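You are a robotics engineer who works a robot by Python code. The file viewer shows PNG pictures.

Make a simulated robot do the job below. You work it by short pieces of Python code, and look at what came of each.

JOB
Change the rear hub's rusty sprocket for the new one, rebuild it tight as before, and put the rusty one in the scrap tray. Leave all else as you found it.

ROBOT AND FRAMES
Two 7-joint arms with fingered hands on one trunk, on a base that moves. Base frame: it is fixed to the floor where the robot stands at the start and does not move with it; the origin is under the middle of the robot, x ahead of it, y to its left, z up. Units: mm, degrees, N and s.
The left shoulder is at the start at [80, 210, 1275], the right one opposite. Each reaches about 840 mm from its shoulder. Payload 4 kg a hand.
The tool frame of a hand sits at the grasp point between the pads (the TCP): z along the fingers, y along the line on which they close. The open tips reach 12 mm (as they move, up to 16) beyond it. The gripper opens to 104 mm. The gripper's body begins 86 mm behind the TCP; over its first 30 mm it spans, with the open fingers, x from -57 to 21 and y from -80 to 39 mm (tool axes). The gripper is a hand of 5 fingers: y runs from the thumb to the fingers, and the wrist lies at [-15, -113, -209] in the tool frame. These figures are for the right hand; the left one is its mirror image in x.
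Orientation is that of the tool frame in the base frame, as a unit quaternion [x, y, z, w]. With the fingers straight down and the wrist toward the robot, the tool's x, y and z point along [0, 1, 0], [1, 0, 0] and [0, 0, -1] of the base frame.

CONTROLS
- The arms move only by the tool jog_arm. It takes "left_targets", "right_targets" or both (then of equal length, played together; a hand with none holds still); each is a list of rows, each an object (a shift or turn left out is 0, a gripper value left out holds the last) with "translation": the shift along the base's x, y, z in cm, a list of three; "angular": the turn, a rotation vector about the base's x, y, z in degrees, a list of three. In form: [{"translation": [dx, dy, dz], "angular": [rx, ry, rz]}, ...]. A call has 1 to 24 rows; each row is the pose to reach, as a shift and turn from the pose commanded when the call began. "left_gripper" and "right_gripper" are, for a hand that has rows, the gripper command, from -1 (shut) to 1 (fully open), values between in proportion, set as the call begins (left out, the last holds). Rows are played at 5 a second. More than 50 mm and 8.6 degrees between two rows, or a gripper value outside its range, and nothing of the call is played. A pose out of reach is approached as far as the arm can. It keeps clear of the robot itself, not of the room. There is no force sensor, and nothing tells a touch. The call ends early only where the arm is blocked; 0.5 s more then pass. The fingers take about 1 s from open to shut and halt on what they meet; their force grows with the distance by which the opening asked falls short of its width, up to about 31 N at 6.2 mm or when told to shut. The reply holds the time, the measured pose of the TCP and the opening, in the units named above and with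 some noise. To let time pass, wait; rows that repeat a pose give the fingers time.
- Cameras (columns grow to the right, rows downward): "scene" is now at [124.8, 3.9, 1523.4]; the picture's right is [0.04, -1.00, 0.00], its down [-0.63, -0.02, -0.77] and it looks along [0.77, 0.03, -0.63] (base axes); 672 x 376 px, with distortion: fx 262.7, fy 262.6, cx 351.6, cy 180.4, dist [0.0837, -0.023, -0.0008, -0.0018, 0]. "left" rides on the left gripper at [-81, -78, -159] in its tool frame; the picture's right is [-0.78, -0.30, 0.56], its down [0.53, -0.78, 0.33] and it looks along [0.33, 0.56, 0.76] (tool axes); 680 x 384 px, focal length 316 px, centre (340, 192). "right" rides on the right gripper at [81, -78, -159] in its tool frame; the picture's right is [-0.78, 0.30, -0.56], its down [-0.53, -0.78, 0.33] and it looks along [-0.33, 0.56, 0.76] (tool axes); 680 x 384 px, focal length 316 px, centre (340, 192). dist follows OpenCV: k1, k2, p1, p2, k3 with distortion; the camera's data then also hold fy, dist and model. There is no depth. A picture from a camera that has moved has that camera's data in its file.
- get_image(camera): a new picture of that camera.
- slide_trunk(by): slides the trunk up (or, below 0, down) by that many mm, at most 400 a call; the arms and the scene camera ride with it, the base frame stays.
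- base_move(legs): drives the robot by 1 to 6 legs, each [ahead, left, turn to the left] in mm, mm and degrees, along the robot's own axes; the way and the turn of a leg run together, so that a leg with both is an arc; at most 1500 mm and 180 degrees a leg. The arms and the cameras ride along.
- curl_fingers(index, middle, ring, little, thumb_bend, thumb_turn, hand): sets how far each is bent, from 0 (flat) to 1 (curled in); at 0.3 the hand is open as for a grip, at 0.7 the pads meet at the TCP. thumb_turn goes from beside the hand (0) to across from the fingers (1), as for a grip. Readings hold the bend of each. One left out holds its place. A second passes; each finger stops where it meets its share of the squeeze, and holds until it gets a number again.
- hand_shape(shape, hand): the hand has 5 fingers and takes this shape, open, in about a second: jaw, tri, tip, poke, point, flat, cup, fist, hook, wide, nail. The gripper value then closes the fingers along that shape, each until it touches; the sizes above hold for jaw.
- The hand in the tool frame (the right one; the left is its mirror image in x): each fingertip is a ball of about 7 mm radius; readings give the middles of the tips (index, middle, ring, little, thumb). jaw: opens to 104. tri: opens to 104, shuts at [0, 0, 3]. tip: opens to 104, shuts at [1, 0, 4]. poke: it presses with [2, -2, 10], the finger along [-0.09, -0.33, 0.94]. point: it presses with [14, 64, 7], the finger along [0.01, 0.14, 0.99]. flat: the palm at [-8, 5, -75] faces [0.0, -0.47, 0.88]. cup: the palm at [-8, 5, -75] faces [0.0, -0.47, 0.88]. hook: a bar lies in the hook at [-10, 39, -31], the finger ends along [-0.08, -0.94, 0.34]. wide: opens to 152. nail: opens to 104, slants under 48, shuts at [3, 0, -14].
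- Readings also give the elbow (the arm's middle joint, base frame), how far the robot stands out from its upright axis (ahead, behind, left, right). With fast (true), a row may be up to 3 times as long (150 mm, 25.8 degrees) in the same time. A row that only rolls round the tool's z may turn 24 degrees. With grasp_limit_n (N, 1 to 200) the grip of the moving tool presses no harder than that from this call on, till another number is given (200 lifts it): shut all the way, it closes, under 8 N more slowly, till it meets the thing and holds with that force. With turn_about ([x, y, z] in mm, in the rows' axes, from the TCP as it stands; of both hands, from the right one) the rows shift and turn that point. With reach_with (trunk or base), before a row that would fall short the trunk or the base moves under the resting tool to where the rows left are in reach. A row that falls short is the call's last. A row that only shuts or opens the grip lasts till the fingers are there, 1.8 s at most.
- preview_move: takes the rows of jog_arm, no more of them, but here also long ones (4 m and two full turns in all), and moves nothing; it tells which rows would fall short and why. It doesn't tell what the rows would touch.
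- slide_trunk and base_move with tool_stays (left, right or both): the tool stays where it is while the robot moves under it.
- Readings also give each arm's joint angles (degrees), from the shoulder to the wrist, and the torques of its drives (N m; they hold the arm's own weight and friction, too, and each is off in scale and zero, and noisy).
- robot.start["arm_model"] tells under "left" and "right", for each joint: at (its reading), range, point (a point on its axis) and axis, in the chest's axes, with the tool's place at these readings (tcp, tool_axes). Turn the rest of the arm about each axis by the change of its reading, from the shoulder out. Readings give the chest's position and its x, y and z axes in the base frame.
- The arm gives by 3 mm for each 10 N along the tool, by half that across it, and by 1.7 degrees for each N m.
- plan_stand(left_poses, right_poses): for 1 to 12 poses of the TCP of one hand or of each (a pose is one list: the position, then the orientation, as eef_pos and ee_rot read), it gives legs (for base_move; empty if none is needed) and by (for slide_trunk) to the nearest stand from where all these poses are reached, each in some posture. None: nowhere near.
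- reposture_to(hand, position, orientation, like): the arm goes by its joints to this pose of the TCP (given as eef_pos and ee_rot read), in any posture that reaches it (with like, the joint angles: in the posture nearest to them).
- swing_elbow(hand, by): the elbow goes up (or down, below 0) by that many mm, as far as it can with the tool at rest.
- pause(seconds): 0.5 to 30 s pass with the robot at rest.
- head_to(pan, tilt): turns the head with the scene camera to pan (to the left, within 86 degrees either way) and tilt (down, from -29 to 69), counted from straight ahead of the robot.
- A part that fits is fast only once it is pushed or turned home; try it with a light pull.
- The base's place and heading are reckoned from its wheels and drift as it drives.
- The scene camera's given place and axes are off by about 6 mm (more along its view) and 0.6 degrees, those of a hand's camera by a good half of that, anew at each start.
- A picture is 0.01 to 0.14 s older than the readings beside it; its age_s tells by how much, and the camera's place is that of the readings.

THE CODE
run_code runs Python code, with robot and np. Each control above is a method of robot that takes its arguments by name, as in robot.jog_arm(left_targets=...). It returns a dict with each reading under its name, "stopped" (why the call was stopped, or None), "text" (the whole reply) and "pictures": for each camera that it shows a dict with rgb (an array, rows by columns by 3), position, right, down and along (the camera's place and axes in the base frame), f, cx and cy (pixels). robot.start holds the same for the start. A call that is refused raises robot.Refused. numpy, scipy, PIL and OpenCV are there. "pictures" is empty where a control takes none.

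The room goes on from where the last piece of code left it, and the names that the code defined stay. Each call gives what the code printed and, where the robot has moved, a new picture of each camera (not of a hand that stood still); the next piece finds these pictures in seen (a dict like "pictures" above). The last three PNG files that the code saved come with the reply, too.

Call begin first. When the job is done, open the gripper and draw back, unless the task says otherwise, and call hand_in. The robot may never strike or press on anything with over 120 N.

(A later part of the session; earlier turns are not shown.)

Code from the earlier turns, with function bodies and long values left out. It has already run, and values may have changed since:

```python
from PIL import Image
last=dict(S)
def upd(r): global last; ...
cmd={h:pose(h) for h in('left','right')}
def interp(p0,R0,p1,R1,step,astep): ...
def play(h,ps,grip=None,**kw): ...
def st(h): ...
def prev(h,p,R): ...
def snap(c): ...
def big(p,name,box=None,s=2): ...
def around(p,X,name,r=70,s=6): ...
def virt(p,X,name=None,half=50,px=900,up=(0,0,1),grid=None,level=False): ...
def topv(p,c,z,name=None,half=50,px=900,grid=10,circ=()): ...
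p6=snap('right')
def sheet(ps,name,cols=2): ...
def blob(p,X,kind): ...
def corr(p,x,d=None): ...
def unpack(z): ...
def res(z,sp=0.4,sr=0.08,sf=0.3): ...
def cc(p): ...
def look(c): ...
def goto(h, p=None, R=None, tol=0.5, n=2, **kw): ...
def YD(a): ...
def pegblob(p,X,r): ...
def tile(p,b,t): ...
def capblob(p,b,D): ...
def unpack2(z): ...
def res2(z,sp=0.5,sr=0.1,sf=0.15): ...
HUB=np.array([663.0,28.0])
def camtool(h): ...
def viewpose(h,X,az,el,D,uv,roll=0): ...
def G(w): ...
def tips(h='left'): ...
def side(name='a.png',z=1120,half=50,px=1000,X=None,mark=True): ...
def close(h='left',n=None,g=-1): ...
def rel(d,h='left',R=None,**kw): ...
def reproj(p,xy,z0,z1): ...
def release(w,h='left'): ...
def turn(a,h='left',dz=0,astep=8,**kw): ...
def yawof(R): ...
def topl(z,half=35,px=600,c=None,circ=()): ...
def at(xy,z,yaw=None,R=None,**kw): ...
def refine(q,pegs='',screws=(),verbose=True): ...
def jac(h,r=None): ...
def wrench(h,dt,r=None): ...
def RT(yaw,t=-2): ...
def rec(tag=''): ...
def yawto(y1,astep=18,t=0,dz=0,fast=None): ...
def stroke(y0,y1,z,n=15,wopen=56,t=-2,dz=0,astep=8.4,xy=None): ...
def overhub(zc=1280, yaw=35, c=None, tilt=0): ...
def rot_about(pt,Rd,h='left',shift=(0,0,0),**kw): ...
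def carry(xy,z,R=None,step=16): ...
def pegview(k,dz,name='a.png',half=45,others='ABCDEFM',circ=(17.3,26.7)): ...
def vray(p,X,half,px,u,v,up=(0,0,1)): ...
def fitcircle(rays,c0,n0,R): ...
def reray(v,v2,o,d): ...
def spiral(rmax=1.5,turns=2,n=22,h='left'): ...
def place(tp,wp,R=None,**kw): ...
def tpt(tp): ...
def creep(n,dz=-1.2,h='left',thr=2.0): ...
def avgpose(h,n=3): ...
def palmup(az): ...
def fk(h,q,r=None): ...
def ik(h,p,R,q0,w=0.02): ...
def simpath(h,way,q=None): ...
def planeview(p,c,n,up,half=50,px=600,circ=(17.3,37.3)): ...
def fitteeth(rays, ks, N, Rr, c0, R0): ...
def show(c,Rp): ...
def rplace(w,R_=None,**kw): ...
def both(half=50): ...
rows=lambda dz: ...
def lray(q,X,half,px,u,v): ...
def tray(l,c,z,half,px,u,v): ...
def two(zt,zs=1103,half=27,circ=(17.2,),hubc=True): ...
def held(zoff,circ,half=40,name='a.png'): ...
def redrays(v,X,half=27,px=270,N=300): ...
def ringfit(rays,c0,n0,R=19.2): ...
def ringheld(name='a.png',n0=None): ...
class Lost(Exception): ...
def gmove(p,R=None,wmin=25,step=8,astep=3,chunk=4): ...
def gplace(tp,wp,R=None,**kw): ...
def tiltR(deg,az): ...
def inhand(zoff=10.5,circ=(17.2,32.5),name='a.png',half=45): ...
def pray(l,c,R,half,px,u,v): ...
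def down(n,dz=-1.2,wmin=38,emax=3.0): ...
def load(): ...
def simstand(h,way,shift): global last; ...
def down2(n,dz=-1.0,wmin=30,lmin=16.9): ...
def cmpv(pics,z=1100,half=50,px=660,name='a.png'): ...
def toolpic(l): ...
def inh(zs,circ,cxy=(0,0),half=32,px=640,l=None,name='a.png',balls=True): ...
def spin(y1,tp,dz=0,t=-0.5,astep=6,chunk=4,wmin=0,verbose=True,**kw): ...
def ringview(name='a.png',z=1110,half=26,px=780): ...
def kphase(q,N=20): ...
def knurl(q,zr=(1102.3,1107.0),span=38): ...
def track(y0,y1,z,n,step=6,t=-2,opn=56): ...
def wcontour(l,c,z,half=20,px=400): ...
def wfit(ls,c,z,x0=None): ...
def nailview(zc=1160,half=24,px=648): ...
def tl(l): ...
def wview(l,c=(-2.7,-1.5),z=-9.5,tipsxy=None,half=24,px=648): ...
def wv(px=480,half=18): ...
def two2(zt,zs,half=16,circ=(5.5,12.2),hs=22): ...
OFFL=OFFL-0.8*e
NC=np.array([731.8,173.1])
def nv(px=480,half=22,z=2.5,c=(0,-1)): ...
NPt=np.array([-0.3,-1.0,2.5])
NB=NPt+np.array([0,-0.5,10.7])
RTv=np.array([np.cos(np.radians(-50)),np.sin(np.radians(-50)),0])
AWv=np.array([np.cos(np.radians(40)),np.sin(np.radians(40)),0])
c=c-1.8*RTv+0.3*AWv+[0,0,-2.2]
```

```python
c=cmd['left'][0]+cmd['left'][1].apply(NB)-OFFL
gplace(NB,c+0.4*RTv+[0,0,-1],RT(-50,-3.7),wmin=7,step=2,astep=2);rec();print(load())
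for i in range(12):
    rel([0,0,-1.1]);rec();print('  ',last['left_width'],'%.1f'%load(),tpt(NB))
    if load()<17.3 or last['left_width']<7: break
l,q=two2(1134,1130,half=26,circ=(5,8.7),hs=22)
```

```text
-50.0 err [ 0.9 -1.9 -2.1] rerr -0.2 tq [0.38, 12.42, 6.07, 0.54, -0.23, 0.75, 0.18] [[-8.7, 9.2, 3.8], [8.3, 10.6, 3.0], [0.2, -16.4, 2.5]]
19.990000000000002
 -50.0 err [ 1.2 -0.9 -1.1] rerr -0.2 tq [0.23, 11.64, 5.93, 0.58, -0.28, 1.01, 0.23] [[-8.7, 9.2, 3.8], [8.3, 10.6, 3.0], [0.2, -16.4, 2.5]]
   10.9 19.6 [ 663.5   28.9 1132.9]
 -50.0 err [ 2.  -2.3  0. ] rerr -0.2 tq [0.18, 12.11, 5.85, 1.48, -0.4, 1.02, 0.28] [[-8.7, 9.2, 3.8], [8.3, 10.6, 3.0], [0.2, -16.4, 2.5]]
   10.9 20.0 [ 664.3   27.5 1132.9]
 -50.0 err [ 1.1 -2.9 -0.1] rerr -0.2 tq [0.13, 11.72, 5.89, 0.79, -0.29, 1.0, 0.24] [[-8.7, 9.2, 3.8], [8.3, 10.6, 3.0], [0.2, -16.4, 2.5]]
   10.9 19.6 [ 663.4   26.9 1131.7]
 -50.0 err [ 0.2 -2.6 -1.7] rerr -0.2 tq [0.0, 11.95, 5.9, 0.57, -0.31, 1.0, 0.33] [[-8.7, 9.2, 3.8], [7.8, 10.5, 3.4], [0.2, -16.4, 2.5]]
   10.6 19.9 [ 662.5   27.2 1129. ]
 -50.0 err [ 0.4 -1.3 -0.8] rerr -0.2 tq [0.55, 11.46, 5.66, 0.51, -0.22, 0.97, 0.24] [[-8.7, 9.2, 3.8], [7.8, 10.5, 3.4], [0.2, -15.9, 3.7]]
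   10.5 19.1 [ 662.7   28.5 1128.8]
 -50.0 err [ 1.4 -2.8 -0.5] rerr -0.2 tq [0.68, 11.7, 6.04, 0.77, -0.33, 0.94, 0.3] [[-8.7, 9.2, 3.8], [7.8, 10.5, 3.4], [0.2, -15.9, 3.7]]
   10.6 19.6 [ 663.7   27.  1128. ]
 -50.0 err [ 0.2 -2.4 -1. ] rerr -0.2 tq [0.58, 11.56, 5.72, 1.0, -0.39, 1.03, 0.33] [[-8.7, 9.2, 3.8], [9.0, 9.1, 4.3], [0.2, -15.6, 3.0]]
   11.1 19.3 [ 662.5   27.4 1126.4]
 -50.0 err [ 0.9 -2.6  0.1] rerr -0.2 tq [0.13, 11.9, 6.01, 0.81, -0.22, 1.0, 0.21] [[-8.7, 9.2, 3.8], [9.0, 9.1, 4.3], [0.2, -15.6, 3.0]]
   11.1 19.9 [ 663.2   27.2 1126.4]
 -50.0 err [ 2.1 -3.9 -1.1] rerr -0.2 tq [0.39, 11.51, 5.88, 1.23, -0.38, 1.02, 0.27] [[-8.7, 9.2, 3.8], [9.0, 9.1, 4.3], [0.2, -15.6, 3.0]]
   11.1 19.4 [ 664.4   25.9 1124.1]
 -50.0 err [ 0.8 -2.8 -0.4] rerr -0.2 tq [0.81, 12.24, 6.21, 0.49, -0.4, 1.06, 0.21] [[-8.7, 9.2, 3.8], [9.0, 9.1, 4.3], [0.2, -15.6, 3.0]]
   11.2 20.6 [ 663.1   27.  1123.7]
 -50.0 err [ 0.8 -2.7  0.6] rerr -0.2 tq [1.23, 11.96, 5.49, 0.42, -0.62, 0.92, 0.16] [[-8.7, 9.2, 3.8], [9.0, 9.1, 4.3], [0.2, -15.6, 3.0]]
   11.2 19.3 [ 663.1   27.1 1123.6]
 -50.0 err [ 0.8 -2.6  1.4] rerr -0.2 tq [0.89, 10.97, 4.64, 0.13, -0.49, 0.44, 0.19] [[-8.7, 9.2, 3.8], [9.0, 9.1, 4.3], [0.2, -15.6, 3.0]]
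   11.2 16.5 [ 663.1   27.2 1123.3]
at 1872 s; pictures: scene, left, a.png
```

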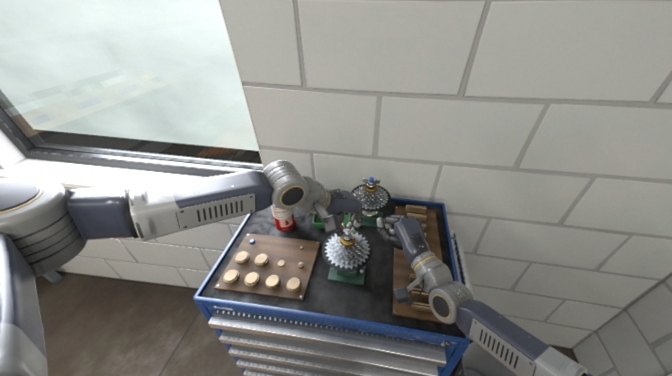

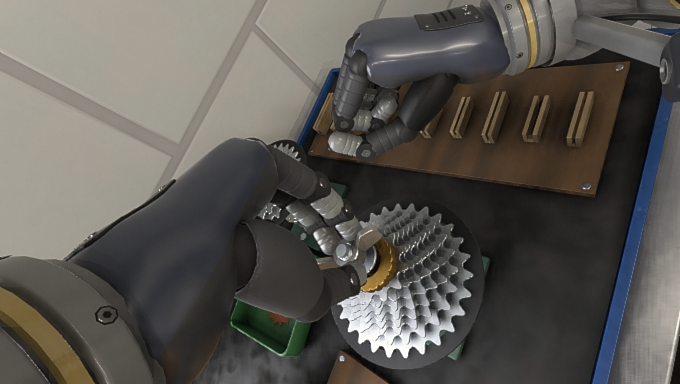

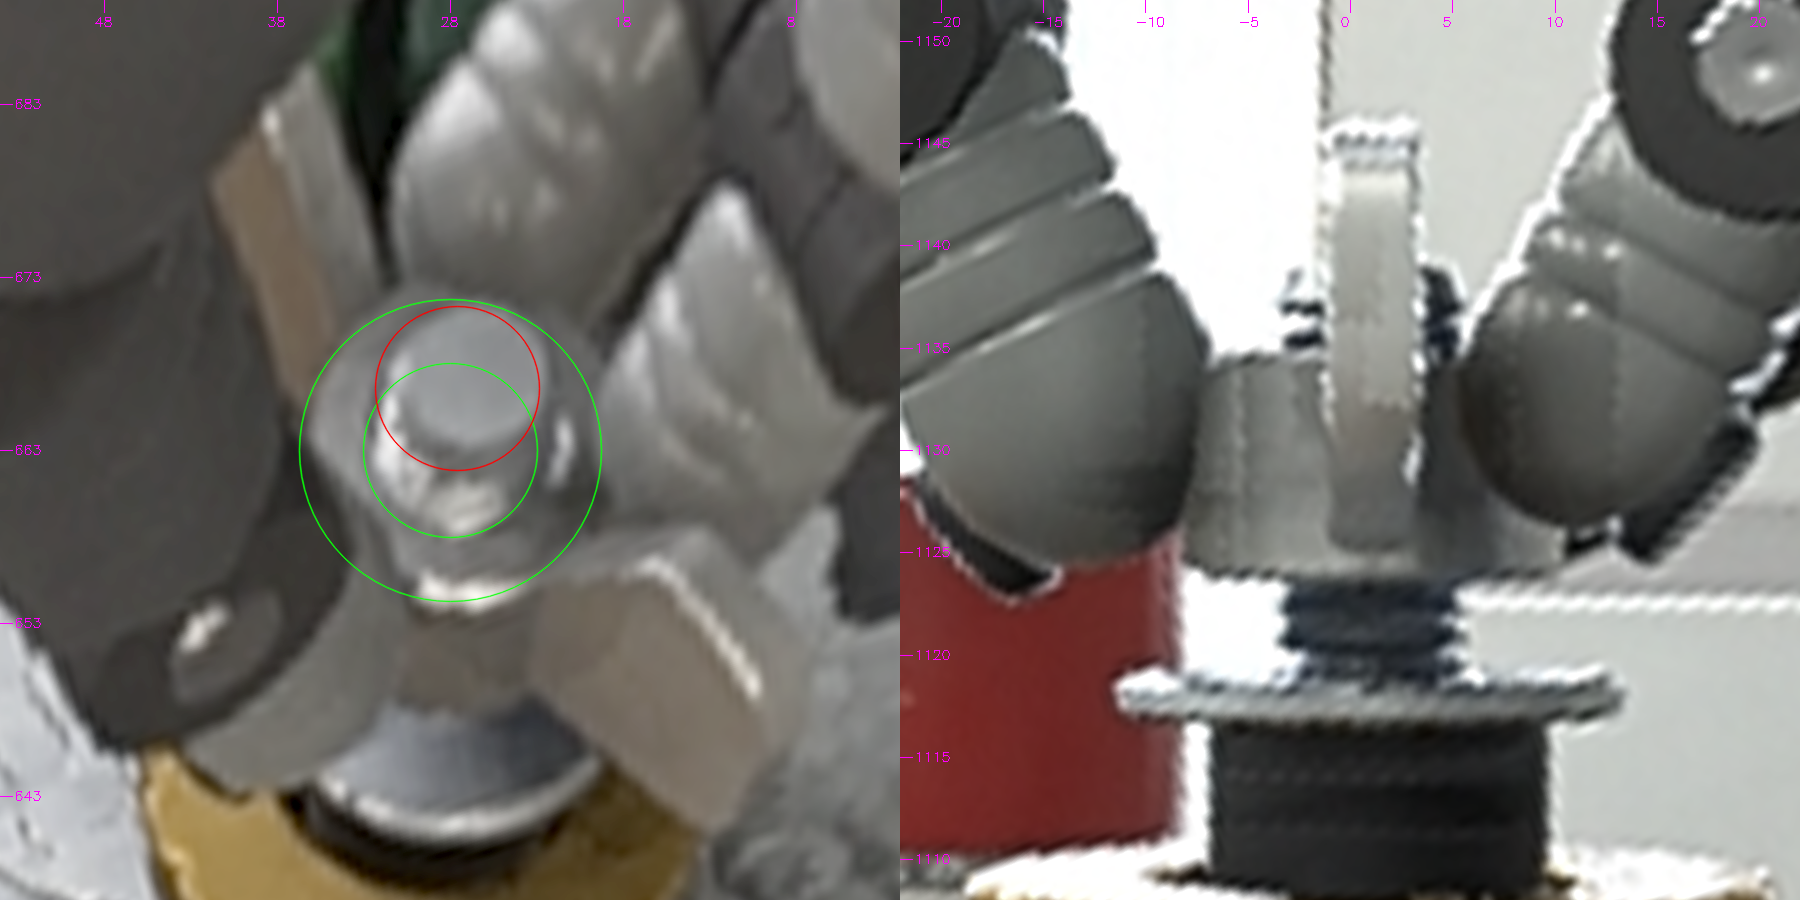

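```python
rel([0,0,0.9]);print(load())
c=cmd['left'][0]+cmd['left'][1].apply(NPt)-OFFL;print('axis cmd',c,OFFL)
spin(-115,NPt,dz=-0.3,t=-3,wmin=6)
release(66)
HC=c[:2].copy()
at(HC,1135.0,step=3)
yawto(-50,8.4,-3)
l,q=two2(1134,1128,half=36,circ=(5,8.7),hs=30)
```

```text
17.02
axis cmd [ 662.16   29.93 1133.5 ] [ 0.82 -1.8  -0.9 ]
 -73.6 err [ 1.6 -1.8 -1. ] rerr -0.0 tq [0.12, 11.01, 4.49, 1.55, 0.14, 0.0, 0.17] [[-8.7, 9.2, 3.8], [9.3, 9.8, 3.1], [-0.8, -14.2, 3.1]]
     w 11.6 load 15.5
 -97.3 err [ 1.8 -2.  -1. ] rerr 0.0 tq [-0.52, 12.6, 4.16, 2.8, 0.61, -0.01, 0.21] [[-8.7, 9.2, 3.8], [9.3, 9.8, 3.1], [-0.8, -14.2, 3.1]]
     w 11.6 load 16.7
 -115.0 err [ 1.2 -1.3  0.5] rerr 0.3 tq [-0.6, 13.35, 3.38, 2.65, 0.56, -0.06, 0.32] [[-9.3, 9.0, 3.9], [8.7, 9.9, 3.1], [0.2, -16.6, 2.7]]
     w 11.3 load 16.6
at 1880 s; pictures: scene, left, a.png
```

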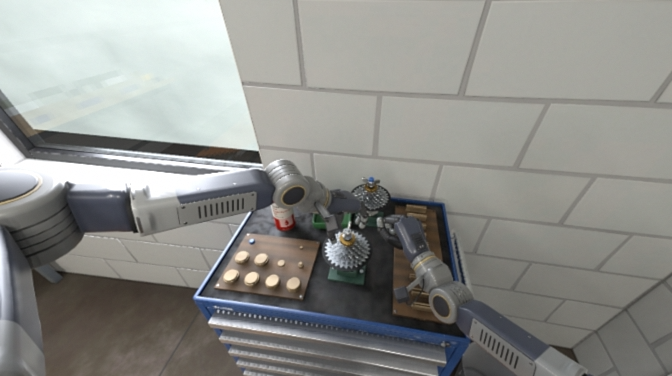

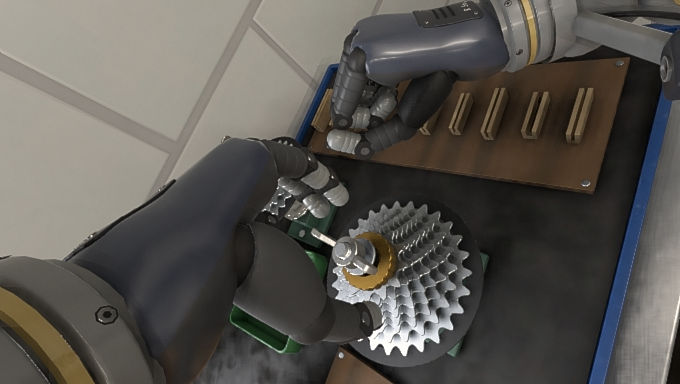

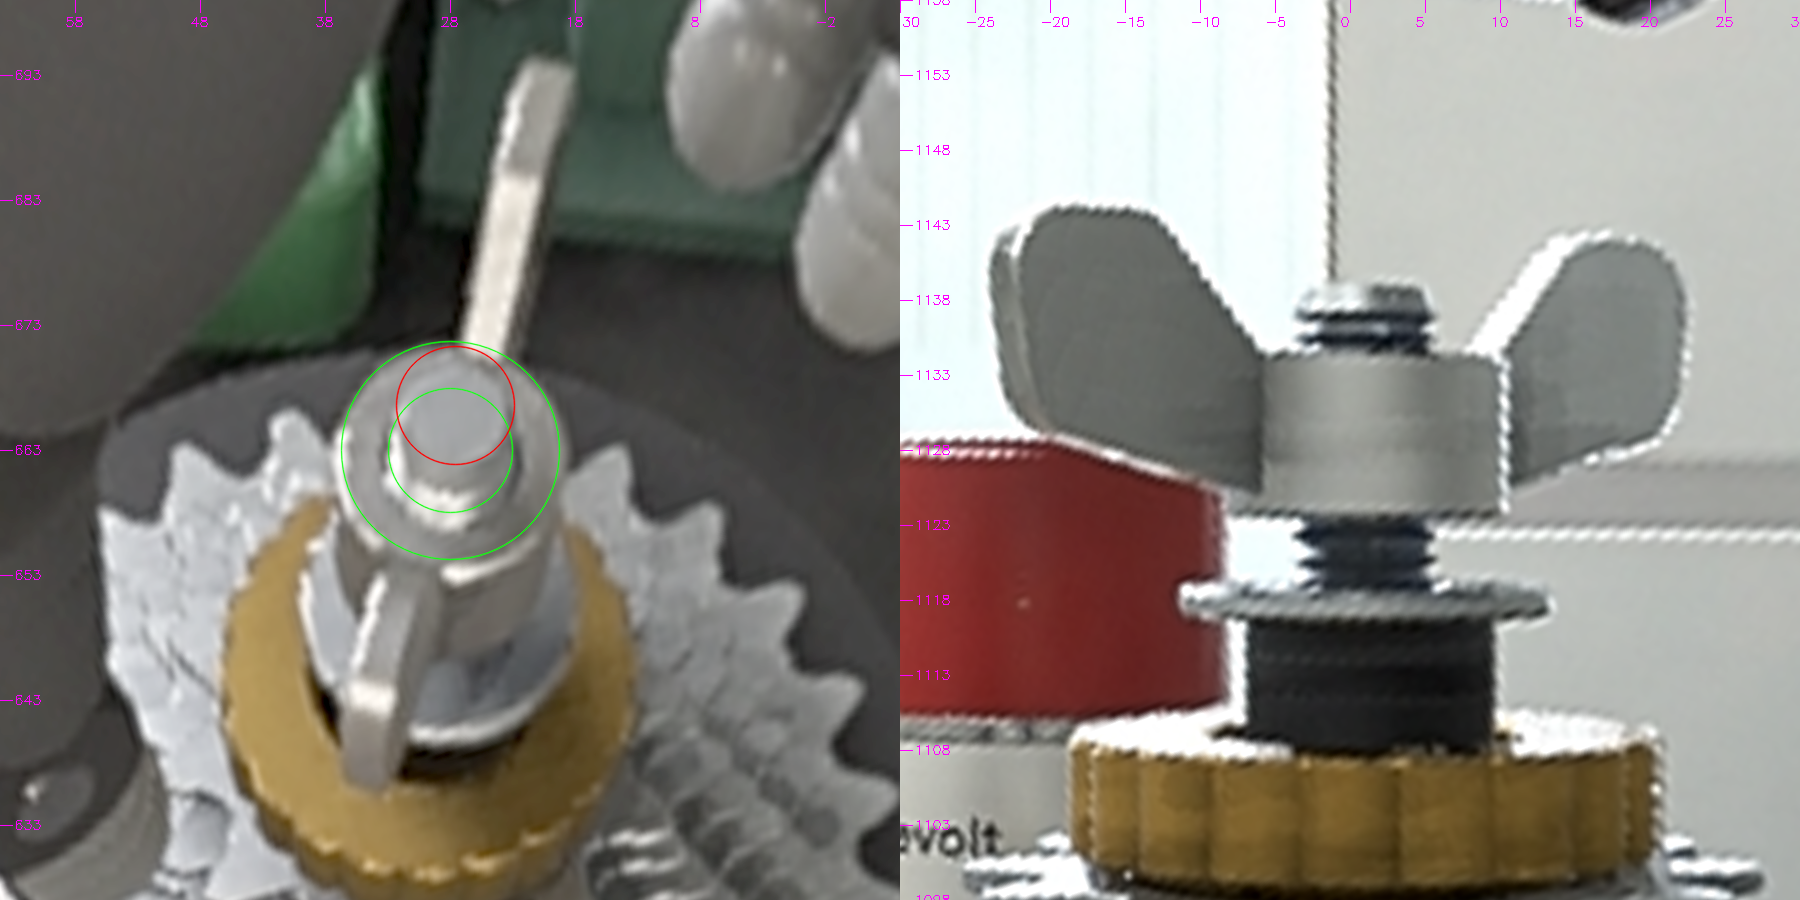

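```python
def nutview(px=640):
    l=look('left');q=look('right')
    a=topv(l,HUB,1138,half=40,px=px,circ=());b=virt(q,[*HUB,1126],half=30,px=px,grid=5,level=True)
    return np.vstack([(255*(a/255.)**0.7).astype(np.uint8),b])
ims=[]
for k in range(2):
    stroke(69,-121,1134.8-0.8*k,n=12,wopen=66,t=-3,dz=-0.8,xy=HC)
    yawto(-50,8.4,-3);ims.append(nutview())
Image.fromarray(np.hstack(ims)).save('a.png');print(last['left_joint angles'])
```

```text
w 10.5 10.0 err [ 0.6 -2.7 -0.3] tips [-8.7, 10.2, 3.9] [7.9, 10.8, 3.4] [-1.1, -15.1, 2.6] tq [0.93, 15.08, 2.96, 1.88, 0.39, -0.12, 0.3]
w 7.6 8.0 err [ 1.1 -3.6 -1.8] tips [-10.0, 9.3, 4.1] [9.4, 10.6, 4.0] [0.3, -14.2, 2.5] tq [1.23, 16.15, 4.0, 1.17, 0.42, -0.01, 0.16]
[28.6, 96.2, -108.6, 85.0, 93.0, -32.3, 7.4]
at 1914 s; pictures: scene, a.png
```

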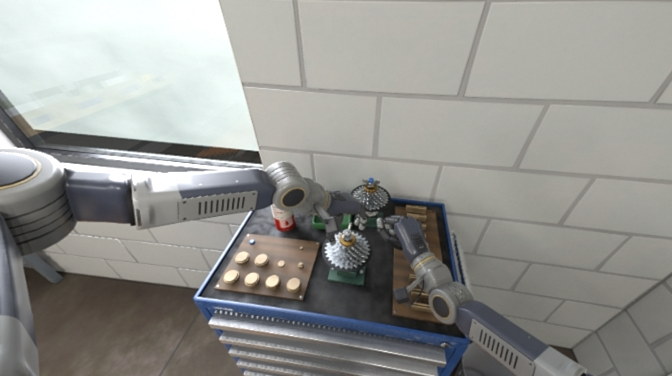

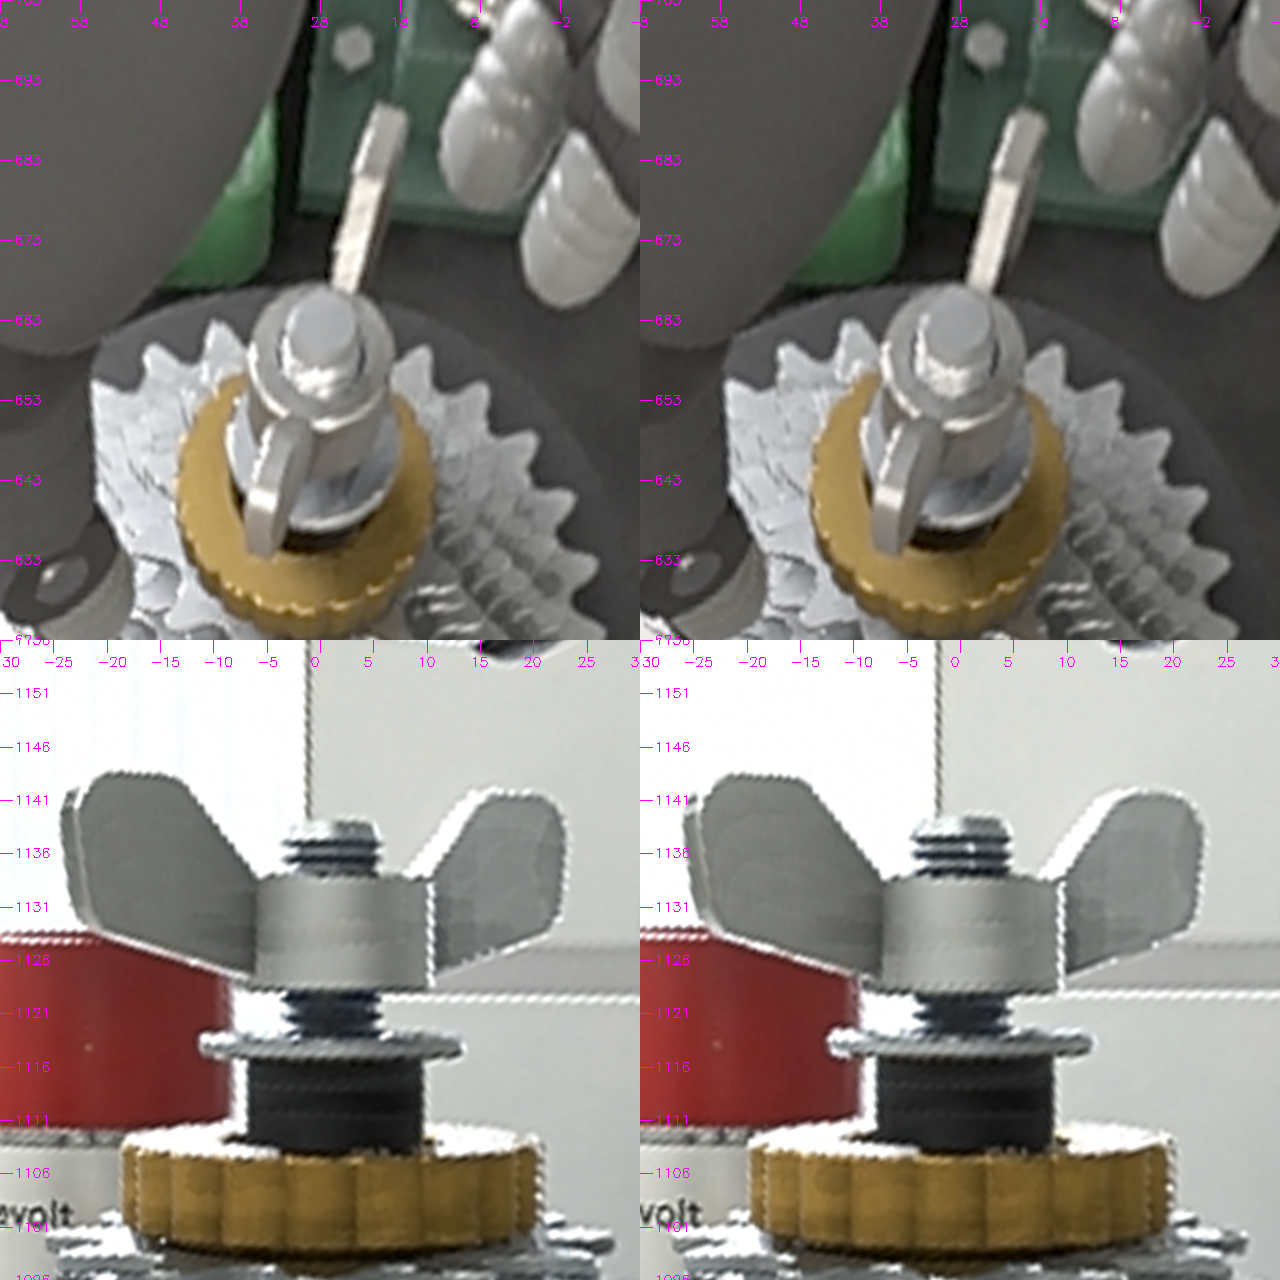

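```python
ims=[]
for k in range(2):
    stroke(70,-120,1133.2-0.7*k,n=12,wopen=66,t=-3,dz=-1.5,xy=HC)
    yawto(-50,8.4,-3);ims.append(nutview())
Image.fromarray(np.hstack(ims)).save('a.png');print(last['left_joint angles'])
```

```text
w 10.9 9.7 err [ 0.7 -3.6 -0.7] tips [-9.0, 9.7, 3.8] [7.5, 9.2, 3.2] [0.1, -15.4, 3.3] tq [0.8, 14.39, 2.55, 1.64, 0.28, -0.9, 0.29]
w 9.6 8.6 err [ 1.3 -2.3  0.3] tips [-10.7, 9.5, 5.8] [8.5, 9.8, 4.1] [1.5, -15.1, 3.9] tq [1.02, 14.9, 2.77, 1.44, 0.1, -0.17, 0.22]
[26.8, 101.0, -114.5, 84.9, 100.1, -27.3, 5.9]
at 1946 s; pictures: scene, a.png
```

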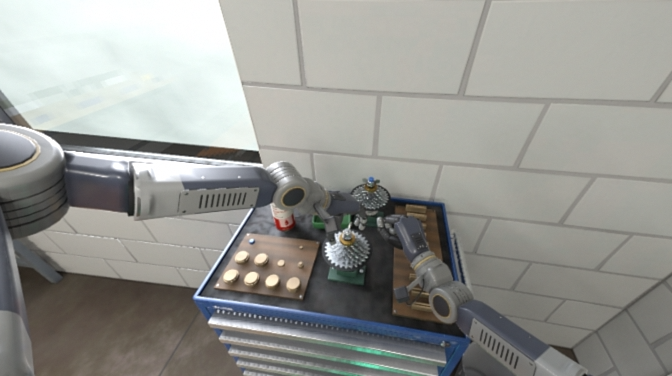

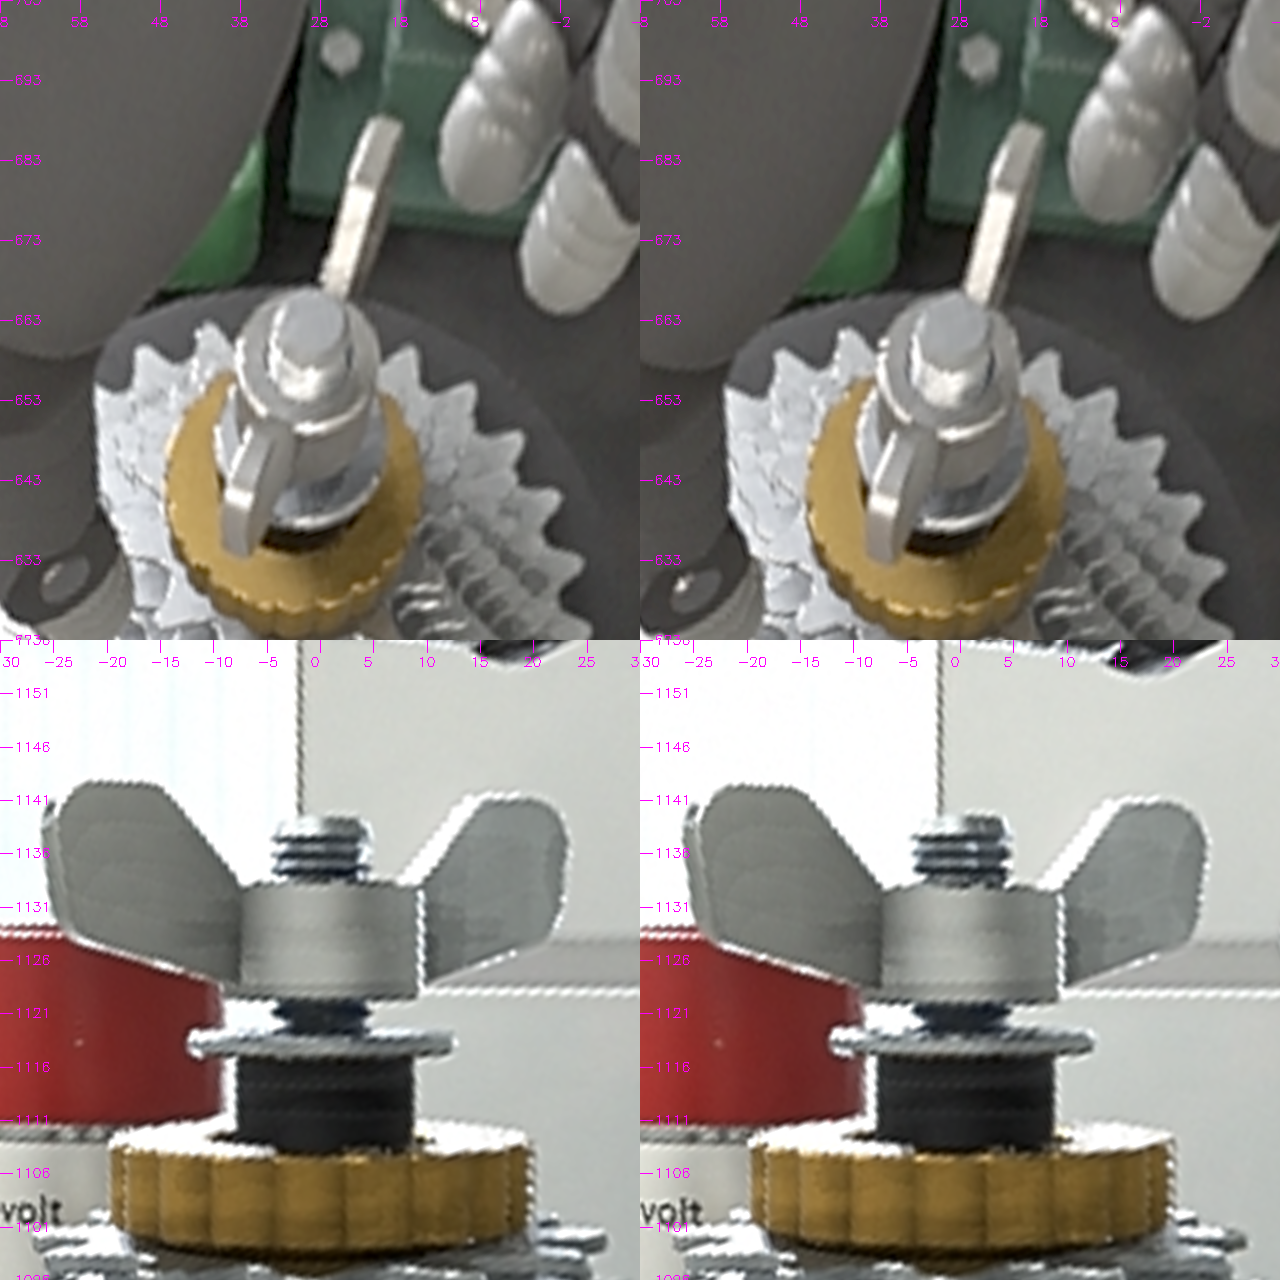

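```python
r=upd(robot.swing_elbow(hand='left',by=-70));st('left')
ims=[]
for k in range(4):
    stroke(70,-120,1132.6-0.5*k,n=12,wopen=66,t=-3,dz=-0.7,xy=HC)
    if k%2==1: yawto(-50,8.4,-3);ims.append(nutview())
Image.fromarray(np.hstack(ims)).save('a.png');print(last['left_joint angles'])
```

```text
left t 1947.0 pos [ 663.8   29.4 1129. ] err [ 0.8  1.3 -1.1] rot err [0.3 0.1 0. ] w 66.8 q [30.3, 89.7, -101.3, 85.0, 86.0, -39.0, 7.1]
w 12.6 10.2 err [ 1.2 -2.8 -0.6] tips [-8.9, 10.9, 4.5] [9.9, 11.0, 4.1] [1.2, -13.5, 3.4] tq [0.38, 15.54, 3.06, 2.52, 0.49, -0.5, 0.36]
w 9.5 8.8 err [ 1.5 -3.4 -1.2] tips [-8.7, 11.0, 5.1] [8.0, 9.9, 3.1] [-0.1, -14.3, 3.4] tq [1.15, 14.76, 2.34, 1.86, -0.05, -0.9, 0.29]
w 10.2 9.5 err [ 1.1 -1.9 -0.4] tips [-10.7, 10.0, 5.5] [7.5, 11.4, 3.0] [0.7, -15.2, 3.0] tq [0.44, 16.0, 3.88, 1.51, 0.59, -0.34, 0.28]
w 10.0 9.9 err [ 1.3 -2.8 -0.3] tips [-9.2, 10.2, 4.0] [8.7, 12.0, 3.7] [0.7, -14.8, 3.1] tq [1.48, 16.19, 3.67, 1.06, 0.16, -0.02, 0.21]
[27.8, 97.9, -111.5, 84.7, 96.2, -29.7, 6.3]
at 2009 s; pictures: scene, a.png
```

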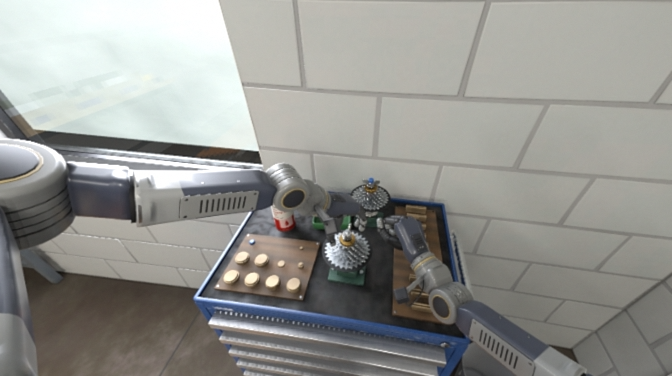

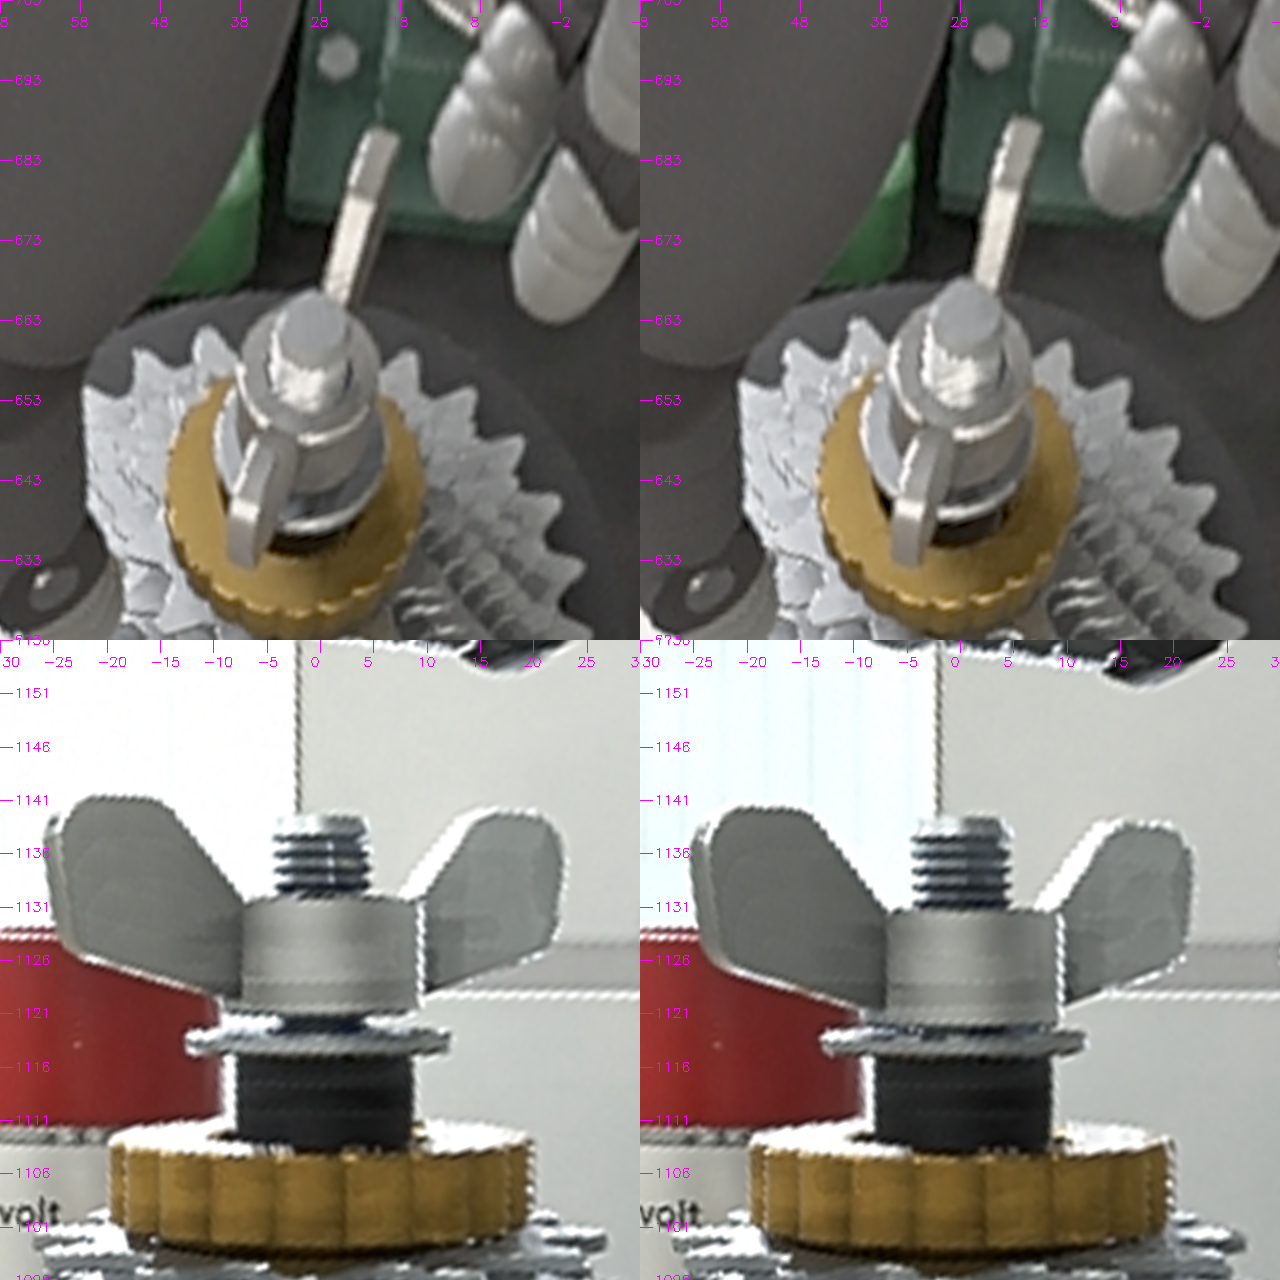

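```python
def mstroke(y0,y1,z,n,step=16,t=-3,dzt=-0.5,tqmin=-0.15,opn=66):
    yawto(y0,8.4,t);at(HC,z,step=3)
    play('left',[cmd['left']],-1,grasp_limit_n=n);play('left',[cmd['left']]);rec('closed')
    k=int(np.ceil(abs(y1-y0)/step))
    for y in np.linspace(y0,y1,k+1)[1:]:
        yawto(y,8.4,t,dzt/k);f=np.array(last['left_fingertips'])[[0,1,4]];tq=last['left_joint torques'][6]
        print('%.0f w %.1f tq7 %.2f'%(y,last['left_width'],tq),f.tolist())
        if tq<tqmin or abs(f[2,0])>7.5: print('tight');break
    if opn: release(opn)
mstroke(72,-118,1130.6,12)
yawto(-50,8.4,-3);Image.fromarray(nutview()).save('a.png')
```

```text
closed 72.0 err [ 2.5 -2.4 -1.1] rerr 0.3 tq [-0.41, 14.27, 3.45, 0.64, -0.06, -0.92, 0.15] [[-9.1, 9.3, 5.2], [8.3, 11.7, 4.2], [-0.2, -16.6, 2.5]]
56 w 8.5 tq7 0.15 [[-10.2, 9.1, 5.1], [8.7, 9.9, 4.0], [-2.6, -15.9, 3.1]]
40 w 7.7 tq7 0.10 [[-10.2, 9.1, 5.1], [8.7, 9.9, 4.0], [-2.7, -14.4, 3.3]]
24 w 8.1 tq7 0.09 [[-10.2, 9.1, 5.1], [9.1, 12.2, 3.8], [-1.1, -14.5, 3.6]]
9 w 8.1 tq7 0.11 [[-10.2, 9.1, 5.1], [9.1, 12.2, 3.8], [0.2, -15.1, 2.8]]
-7 w 8.1 tq7 0.05 [[-10.2, 9.1, 5.1], [9.1, 12.2, 3.8], [0.2, -15.1, 2.8]]
-23 w 8.7 tq7 0.03 [[-7.9, 10.1, 5.4], [9.1, 12.2, 3.8], [-1.3, -15.0, 2.9]]
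-39 w 8.2 tq7 0.15 [[-7.9, 10.1, 5.4], [9.6, 12.5, 5.0], [0.7, -14.9, 3.1]]
-55 w 8.3 tq7 0.11 [[-7.8, 9.3, 5.3], [9.6, 12.5, 5.0], [0.7, -14.9, 3.1]]
-70 w 8.4 tq7 0.18 [[-7.8, 9.3, 5.3], [9.6, 12.5, 5.0], [0.7, -14.9, 3.1]]
-86 w 7.8 tq7 0.17 [[-7.3, 8.9, 4.1], [9.6, 12.5, 5.0], [1.1, -16.1, 3.7]]
-102 w 7.8 tq7 0.17 [[-7.3, 8.9, 4.1], [7.5, 12.0, 5.3], [1.1, -16.1, 3.7]]
-118 w 7.8 tq7 0.12 [[-8.3, 8.6, 4.3], [7.5, 12.0, 5.3], [1.1, -16.1, 3.7]]
at 2031 s; pictures: scene, a.png
```

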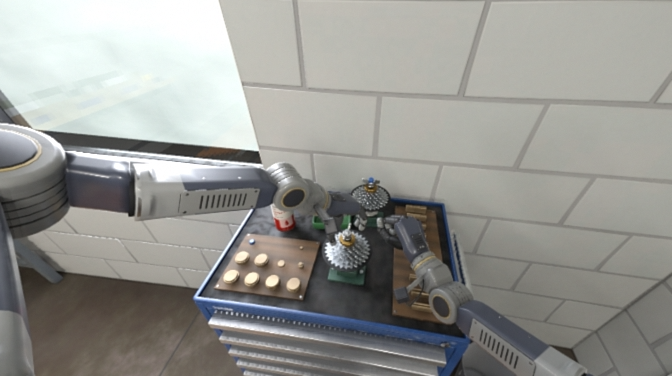

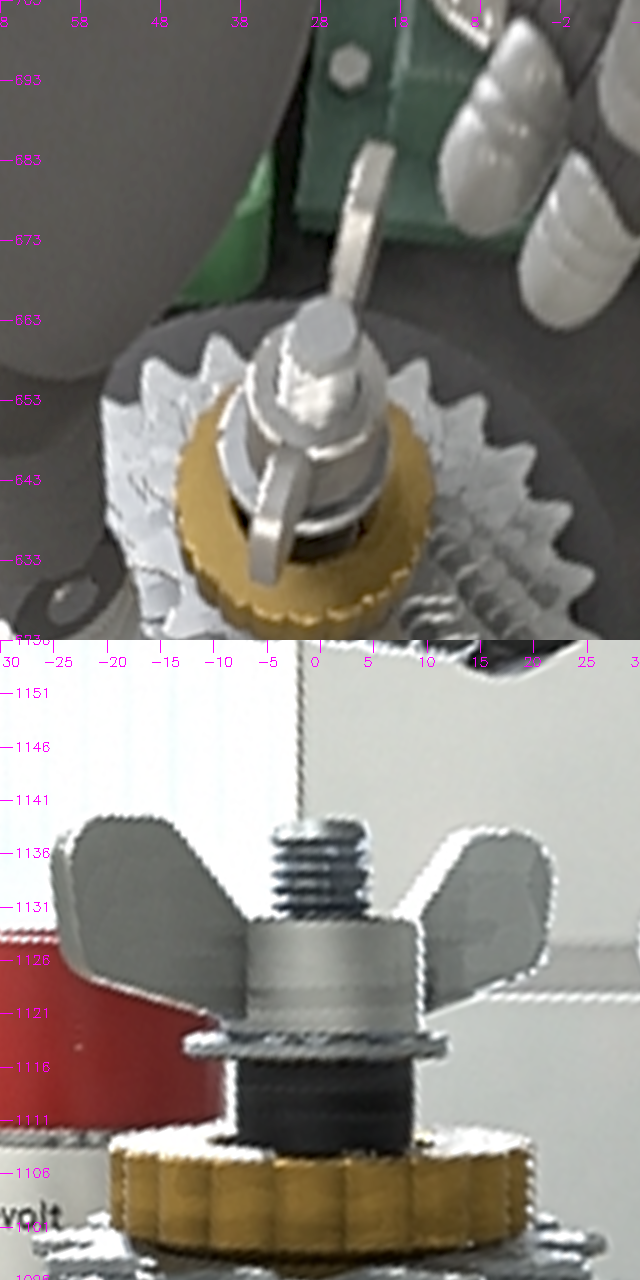

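```python
mstroke(72,-48,1130.0,20,step=8,dzt=-0.3,tqmin=-0.2)
yawto(-50,8.4,-3);Image.fromarray(nutview()).save('a.png')
```

```text
closed 72.0 err [ 0.1 -0.6  0.3] rerr -0.2 tq [0.28, 15.29, 3.17, -0.92, -0.94, -0.36, 0.27] [[-7.8, 10.9, 4.2], [10.3, 10.2, 4.1], [0.1, -14.9, 3.6]]
64 w 8.6 tq7 0.36 [[-7.8, 10.9, 4.2], [10.0, 8.7, 4.7], [-2.5, -15.4, 3.1]]
56 w 8.6 tq7 0.30 [[-7.9, 11.8, 3.5], [10.0, 8.6, 3.9], [-1.6, -14.0, 3.0]]
48 w 7.7 tq7 0.47 [[-10.4, 11.8, 4.2], [9.0, 8.1, 4.2], [-1.6, -14.0, 3.0]]
40 w 7.6 tq7 0.40 [[-10.6, 10.9, 4.2], [9.0, 8.1, 4.2], [-0.6, -14.0, 2.7]]
32 w 5.8 tq7 0.33 [[-11.3, 9.8, 4.8], [9.9, 3.3, 2.2], [7.3, -10.7, 1.6]]
24 w 3.2 tq7 0.41 [[-11.3, 9.8, 4.8], [9.3, 3.6, 1.6], [5.5, -9.7, 2.0]]
16 w 3.4 tq7 0.55 [[-8.7, 10.0, 5.6], [9.0, 1.4, 2.1], [2.4, -10.5, 2.4]]
8 w 4.1 tq7 0.65 [[-2.5, 12.6, 3.7], [9.6, 1.5, 2.1], [-0.4, -10.7, 3.2]]
0 w 3.3 tq7 0.69 [[-13.8, 9.9, 4.2], [9.9, -1.4, -1.9], [-1.1, -11.7, 3.1]]
-8 w 6.1 tq7 0.73 [[-1.0, 10.7, 4.1], [9.9, -1.4, -1.9], [-2.8, -11.9, 2.4]]
-16 w 2.6 tq7 0.66 [[-8.4, 11.7, 3.9], [8.9, -0.8, -0.6], [-3.4, -10.7, 3.2]]
-24 w 2.8 tq7 0.53 [[-8.4, 11.7, 3.9], [8.9, -0.8, -0.6], [-2.1, -9.7, 2.2]]
-32 w 2.8 tq7 0.58 [[-8.4, 11.7, 3.9], [8.9, -0.8, -0.6], [-2.1, -9.7, 2.2]]
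-40 w 2.8 tq7 0.44 [[-8.5, 11.6, 5.3], [8.9, -0.8, -0.6], [-2.6, -9.1, 1.9]]
-48 w 2.8 tq7 0.47 [[-8.5, 11.6, 5.3], [8.9, -0.8, -0.6], [-1.2, -9.4, 2.3]]
at 2052 s; pictures: scene, a.png
```

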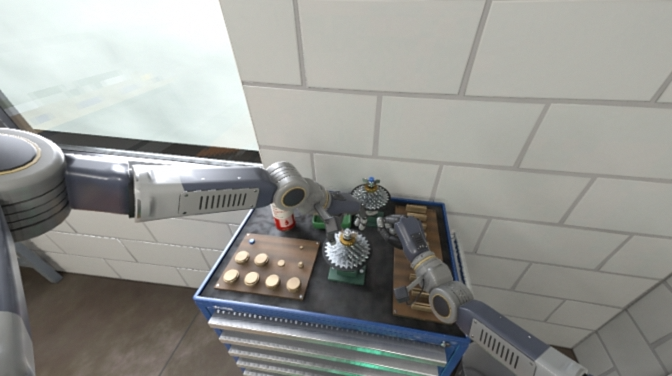

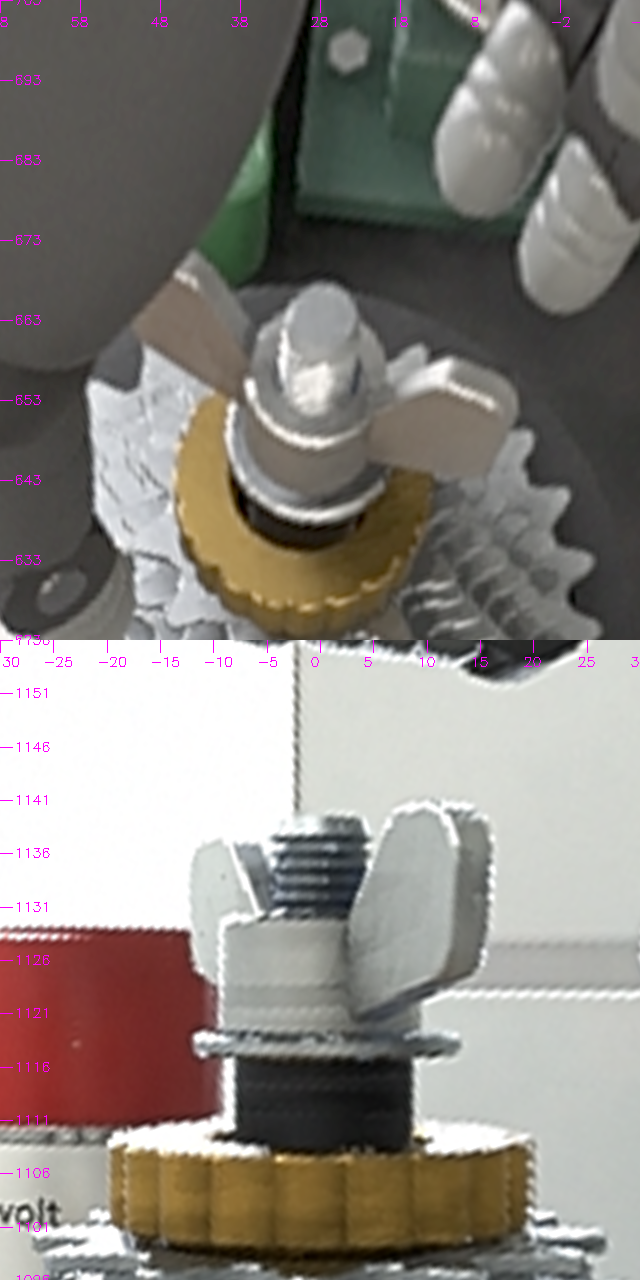

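```python
rel([0,0,40],step=10)
qn=look('right')
rel([0,0,16],h='right',step=8);qn2=look('right');rel([0,0,-23],h='right',step=8);qn3=look('right');rel([0,0,7],h='right',step=8)
cmpv([p6,qn2,qn3],z=1123,half=16,px=660)
```

```text
[ 500.9  -28.4 1141.7] az -160.8
[ 530.2  -85.2 1142.3] az -139.6
[ 530.2  -86.4 1118.6] az -139.3
at 2055 s; pictures: scene, left, a.png
```

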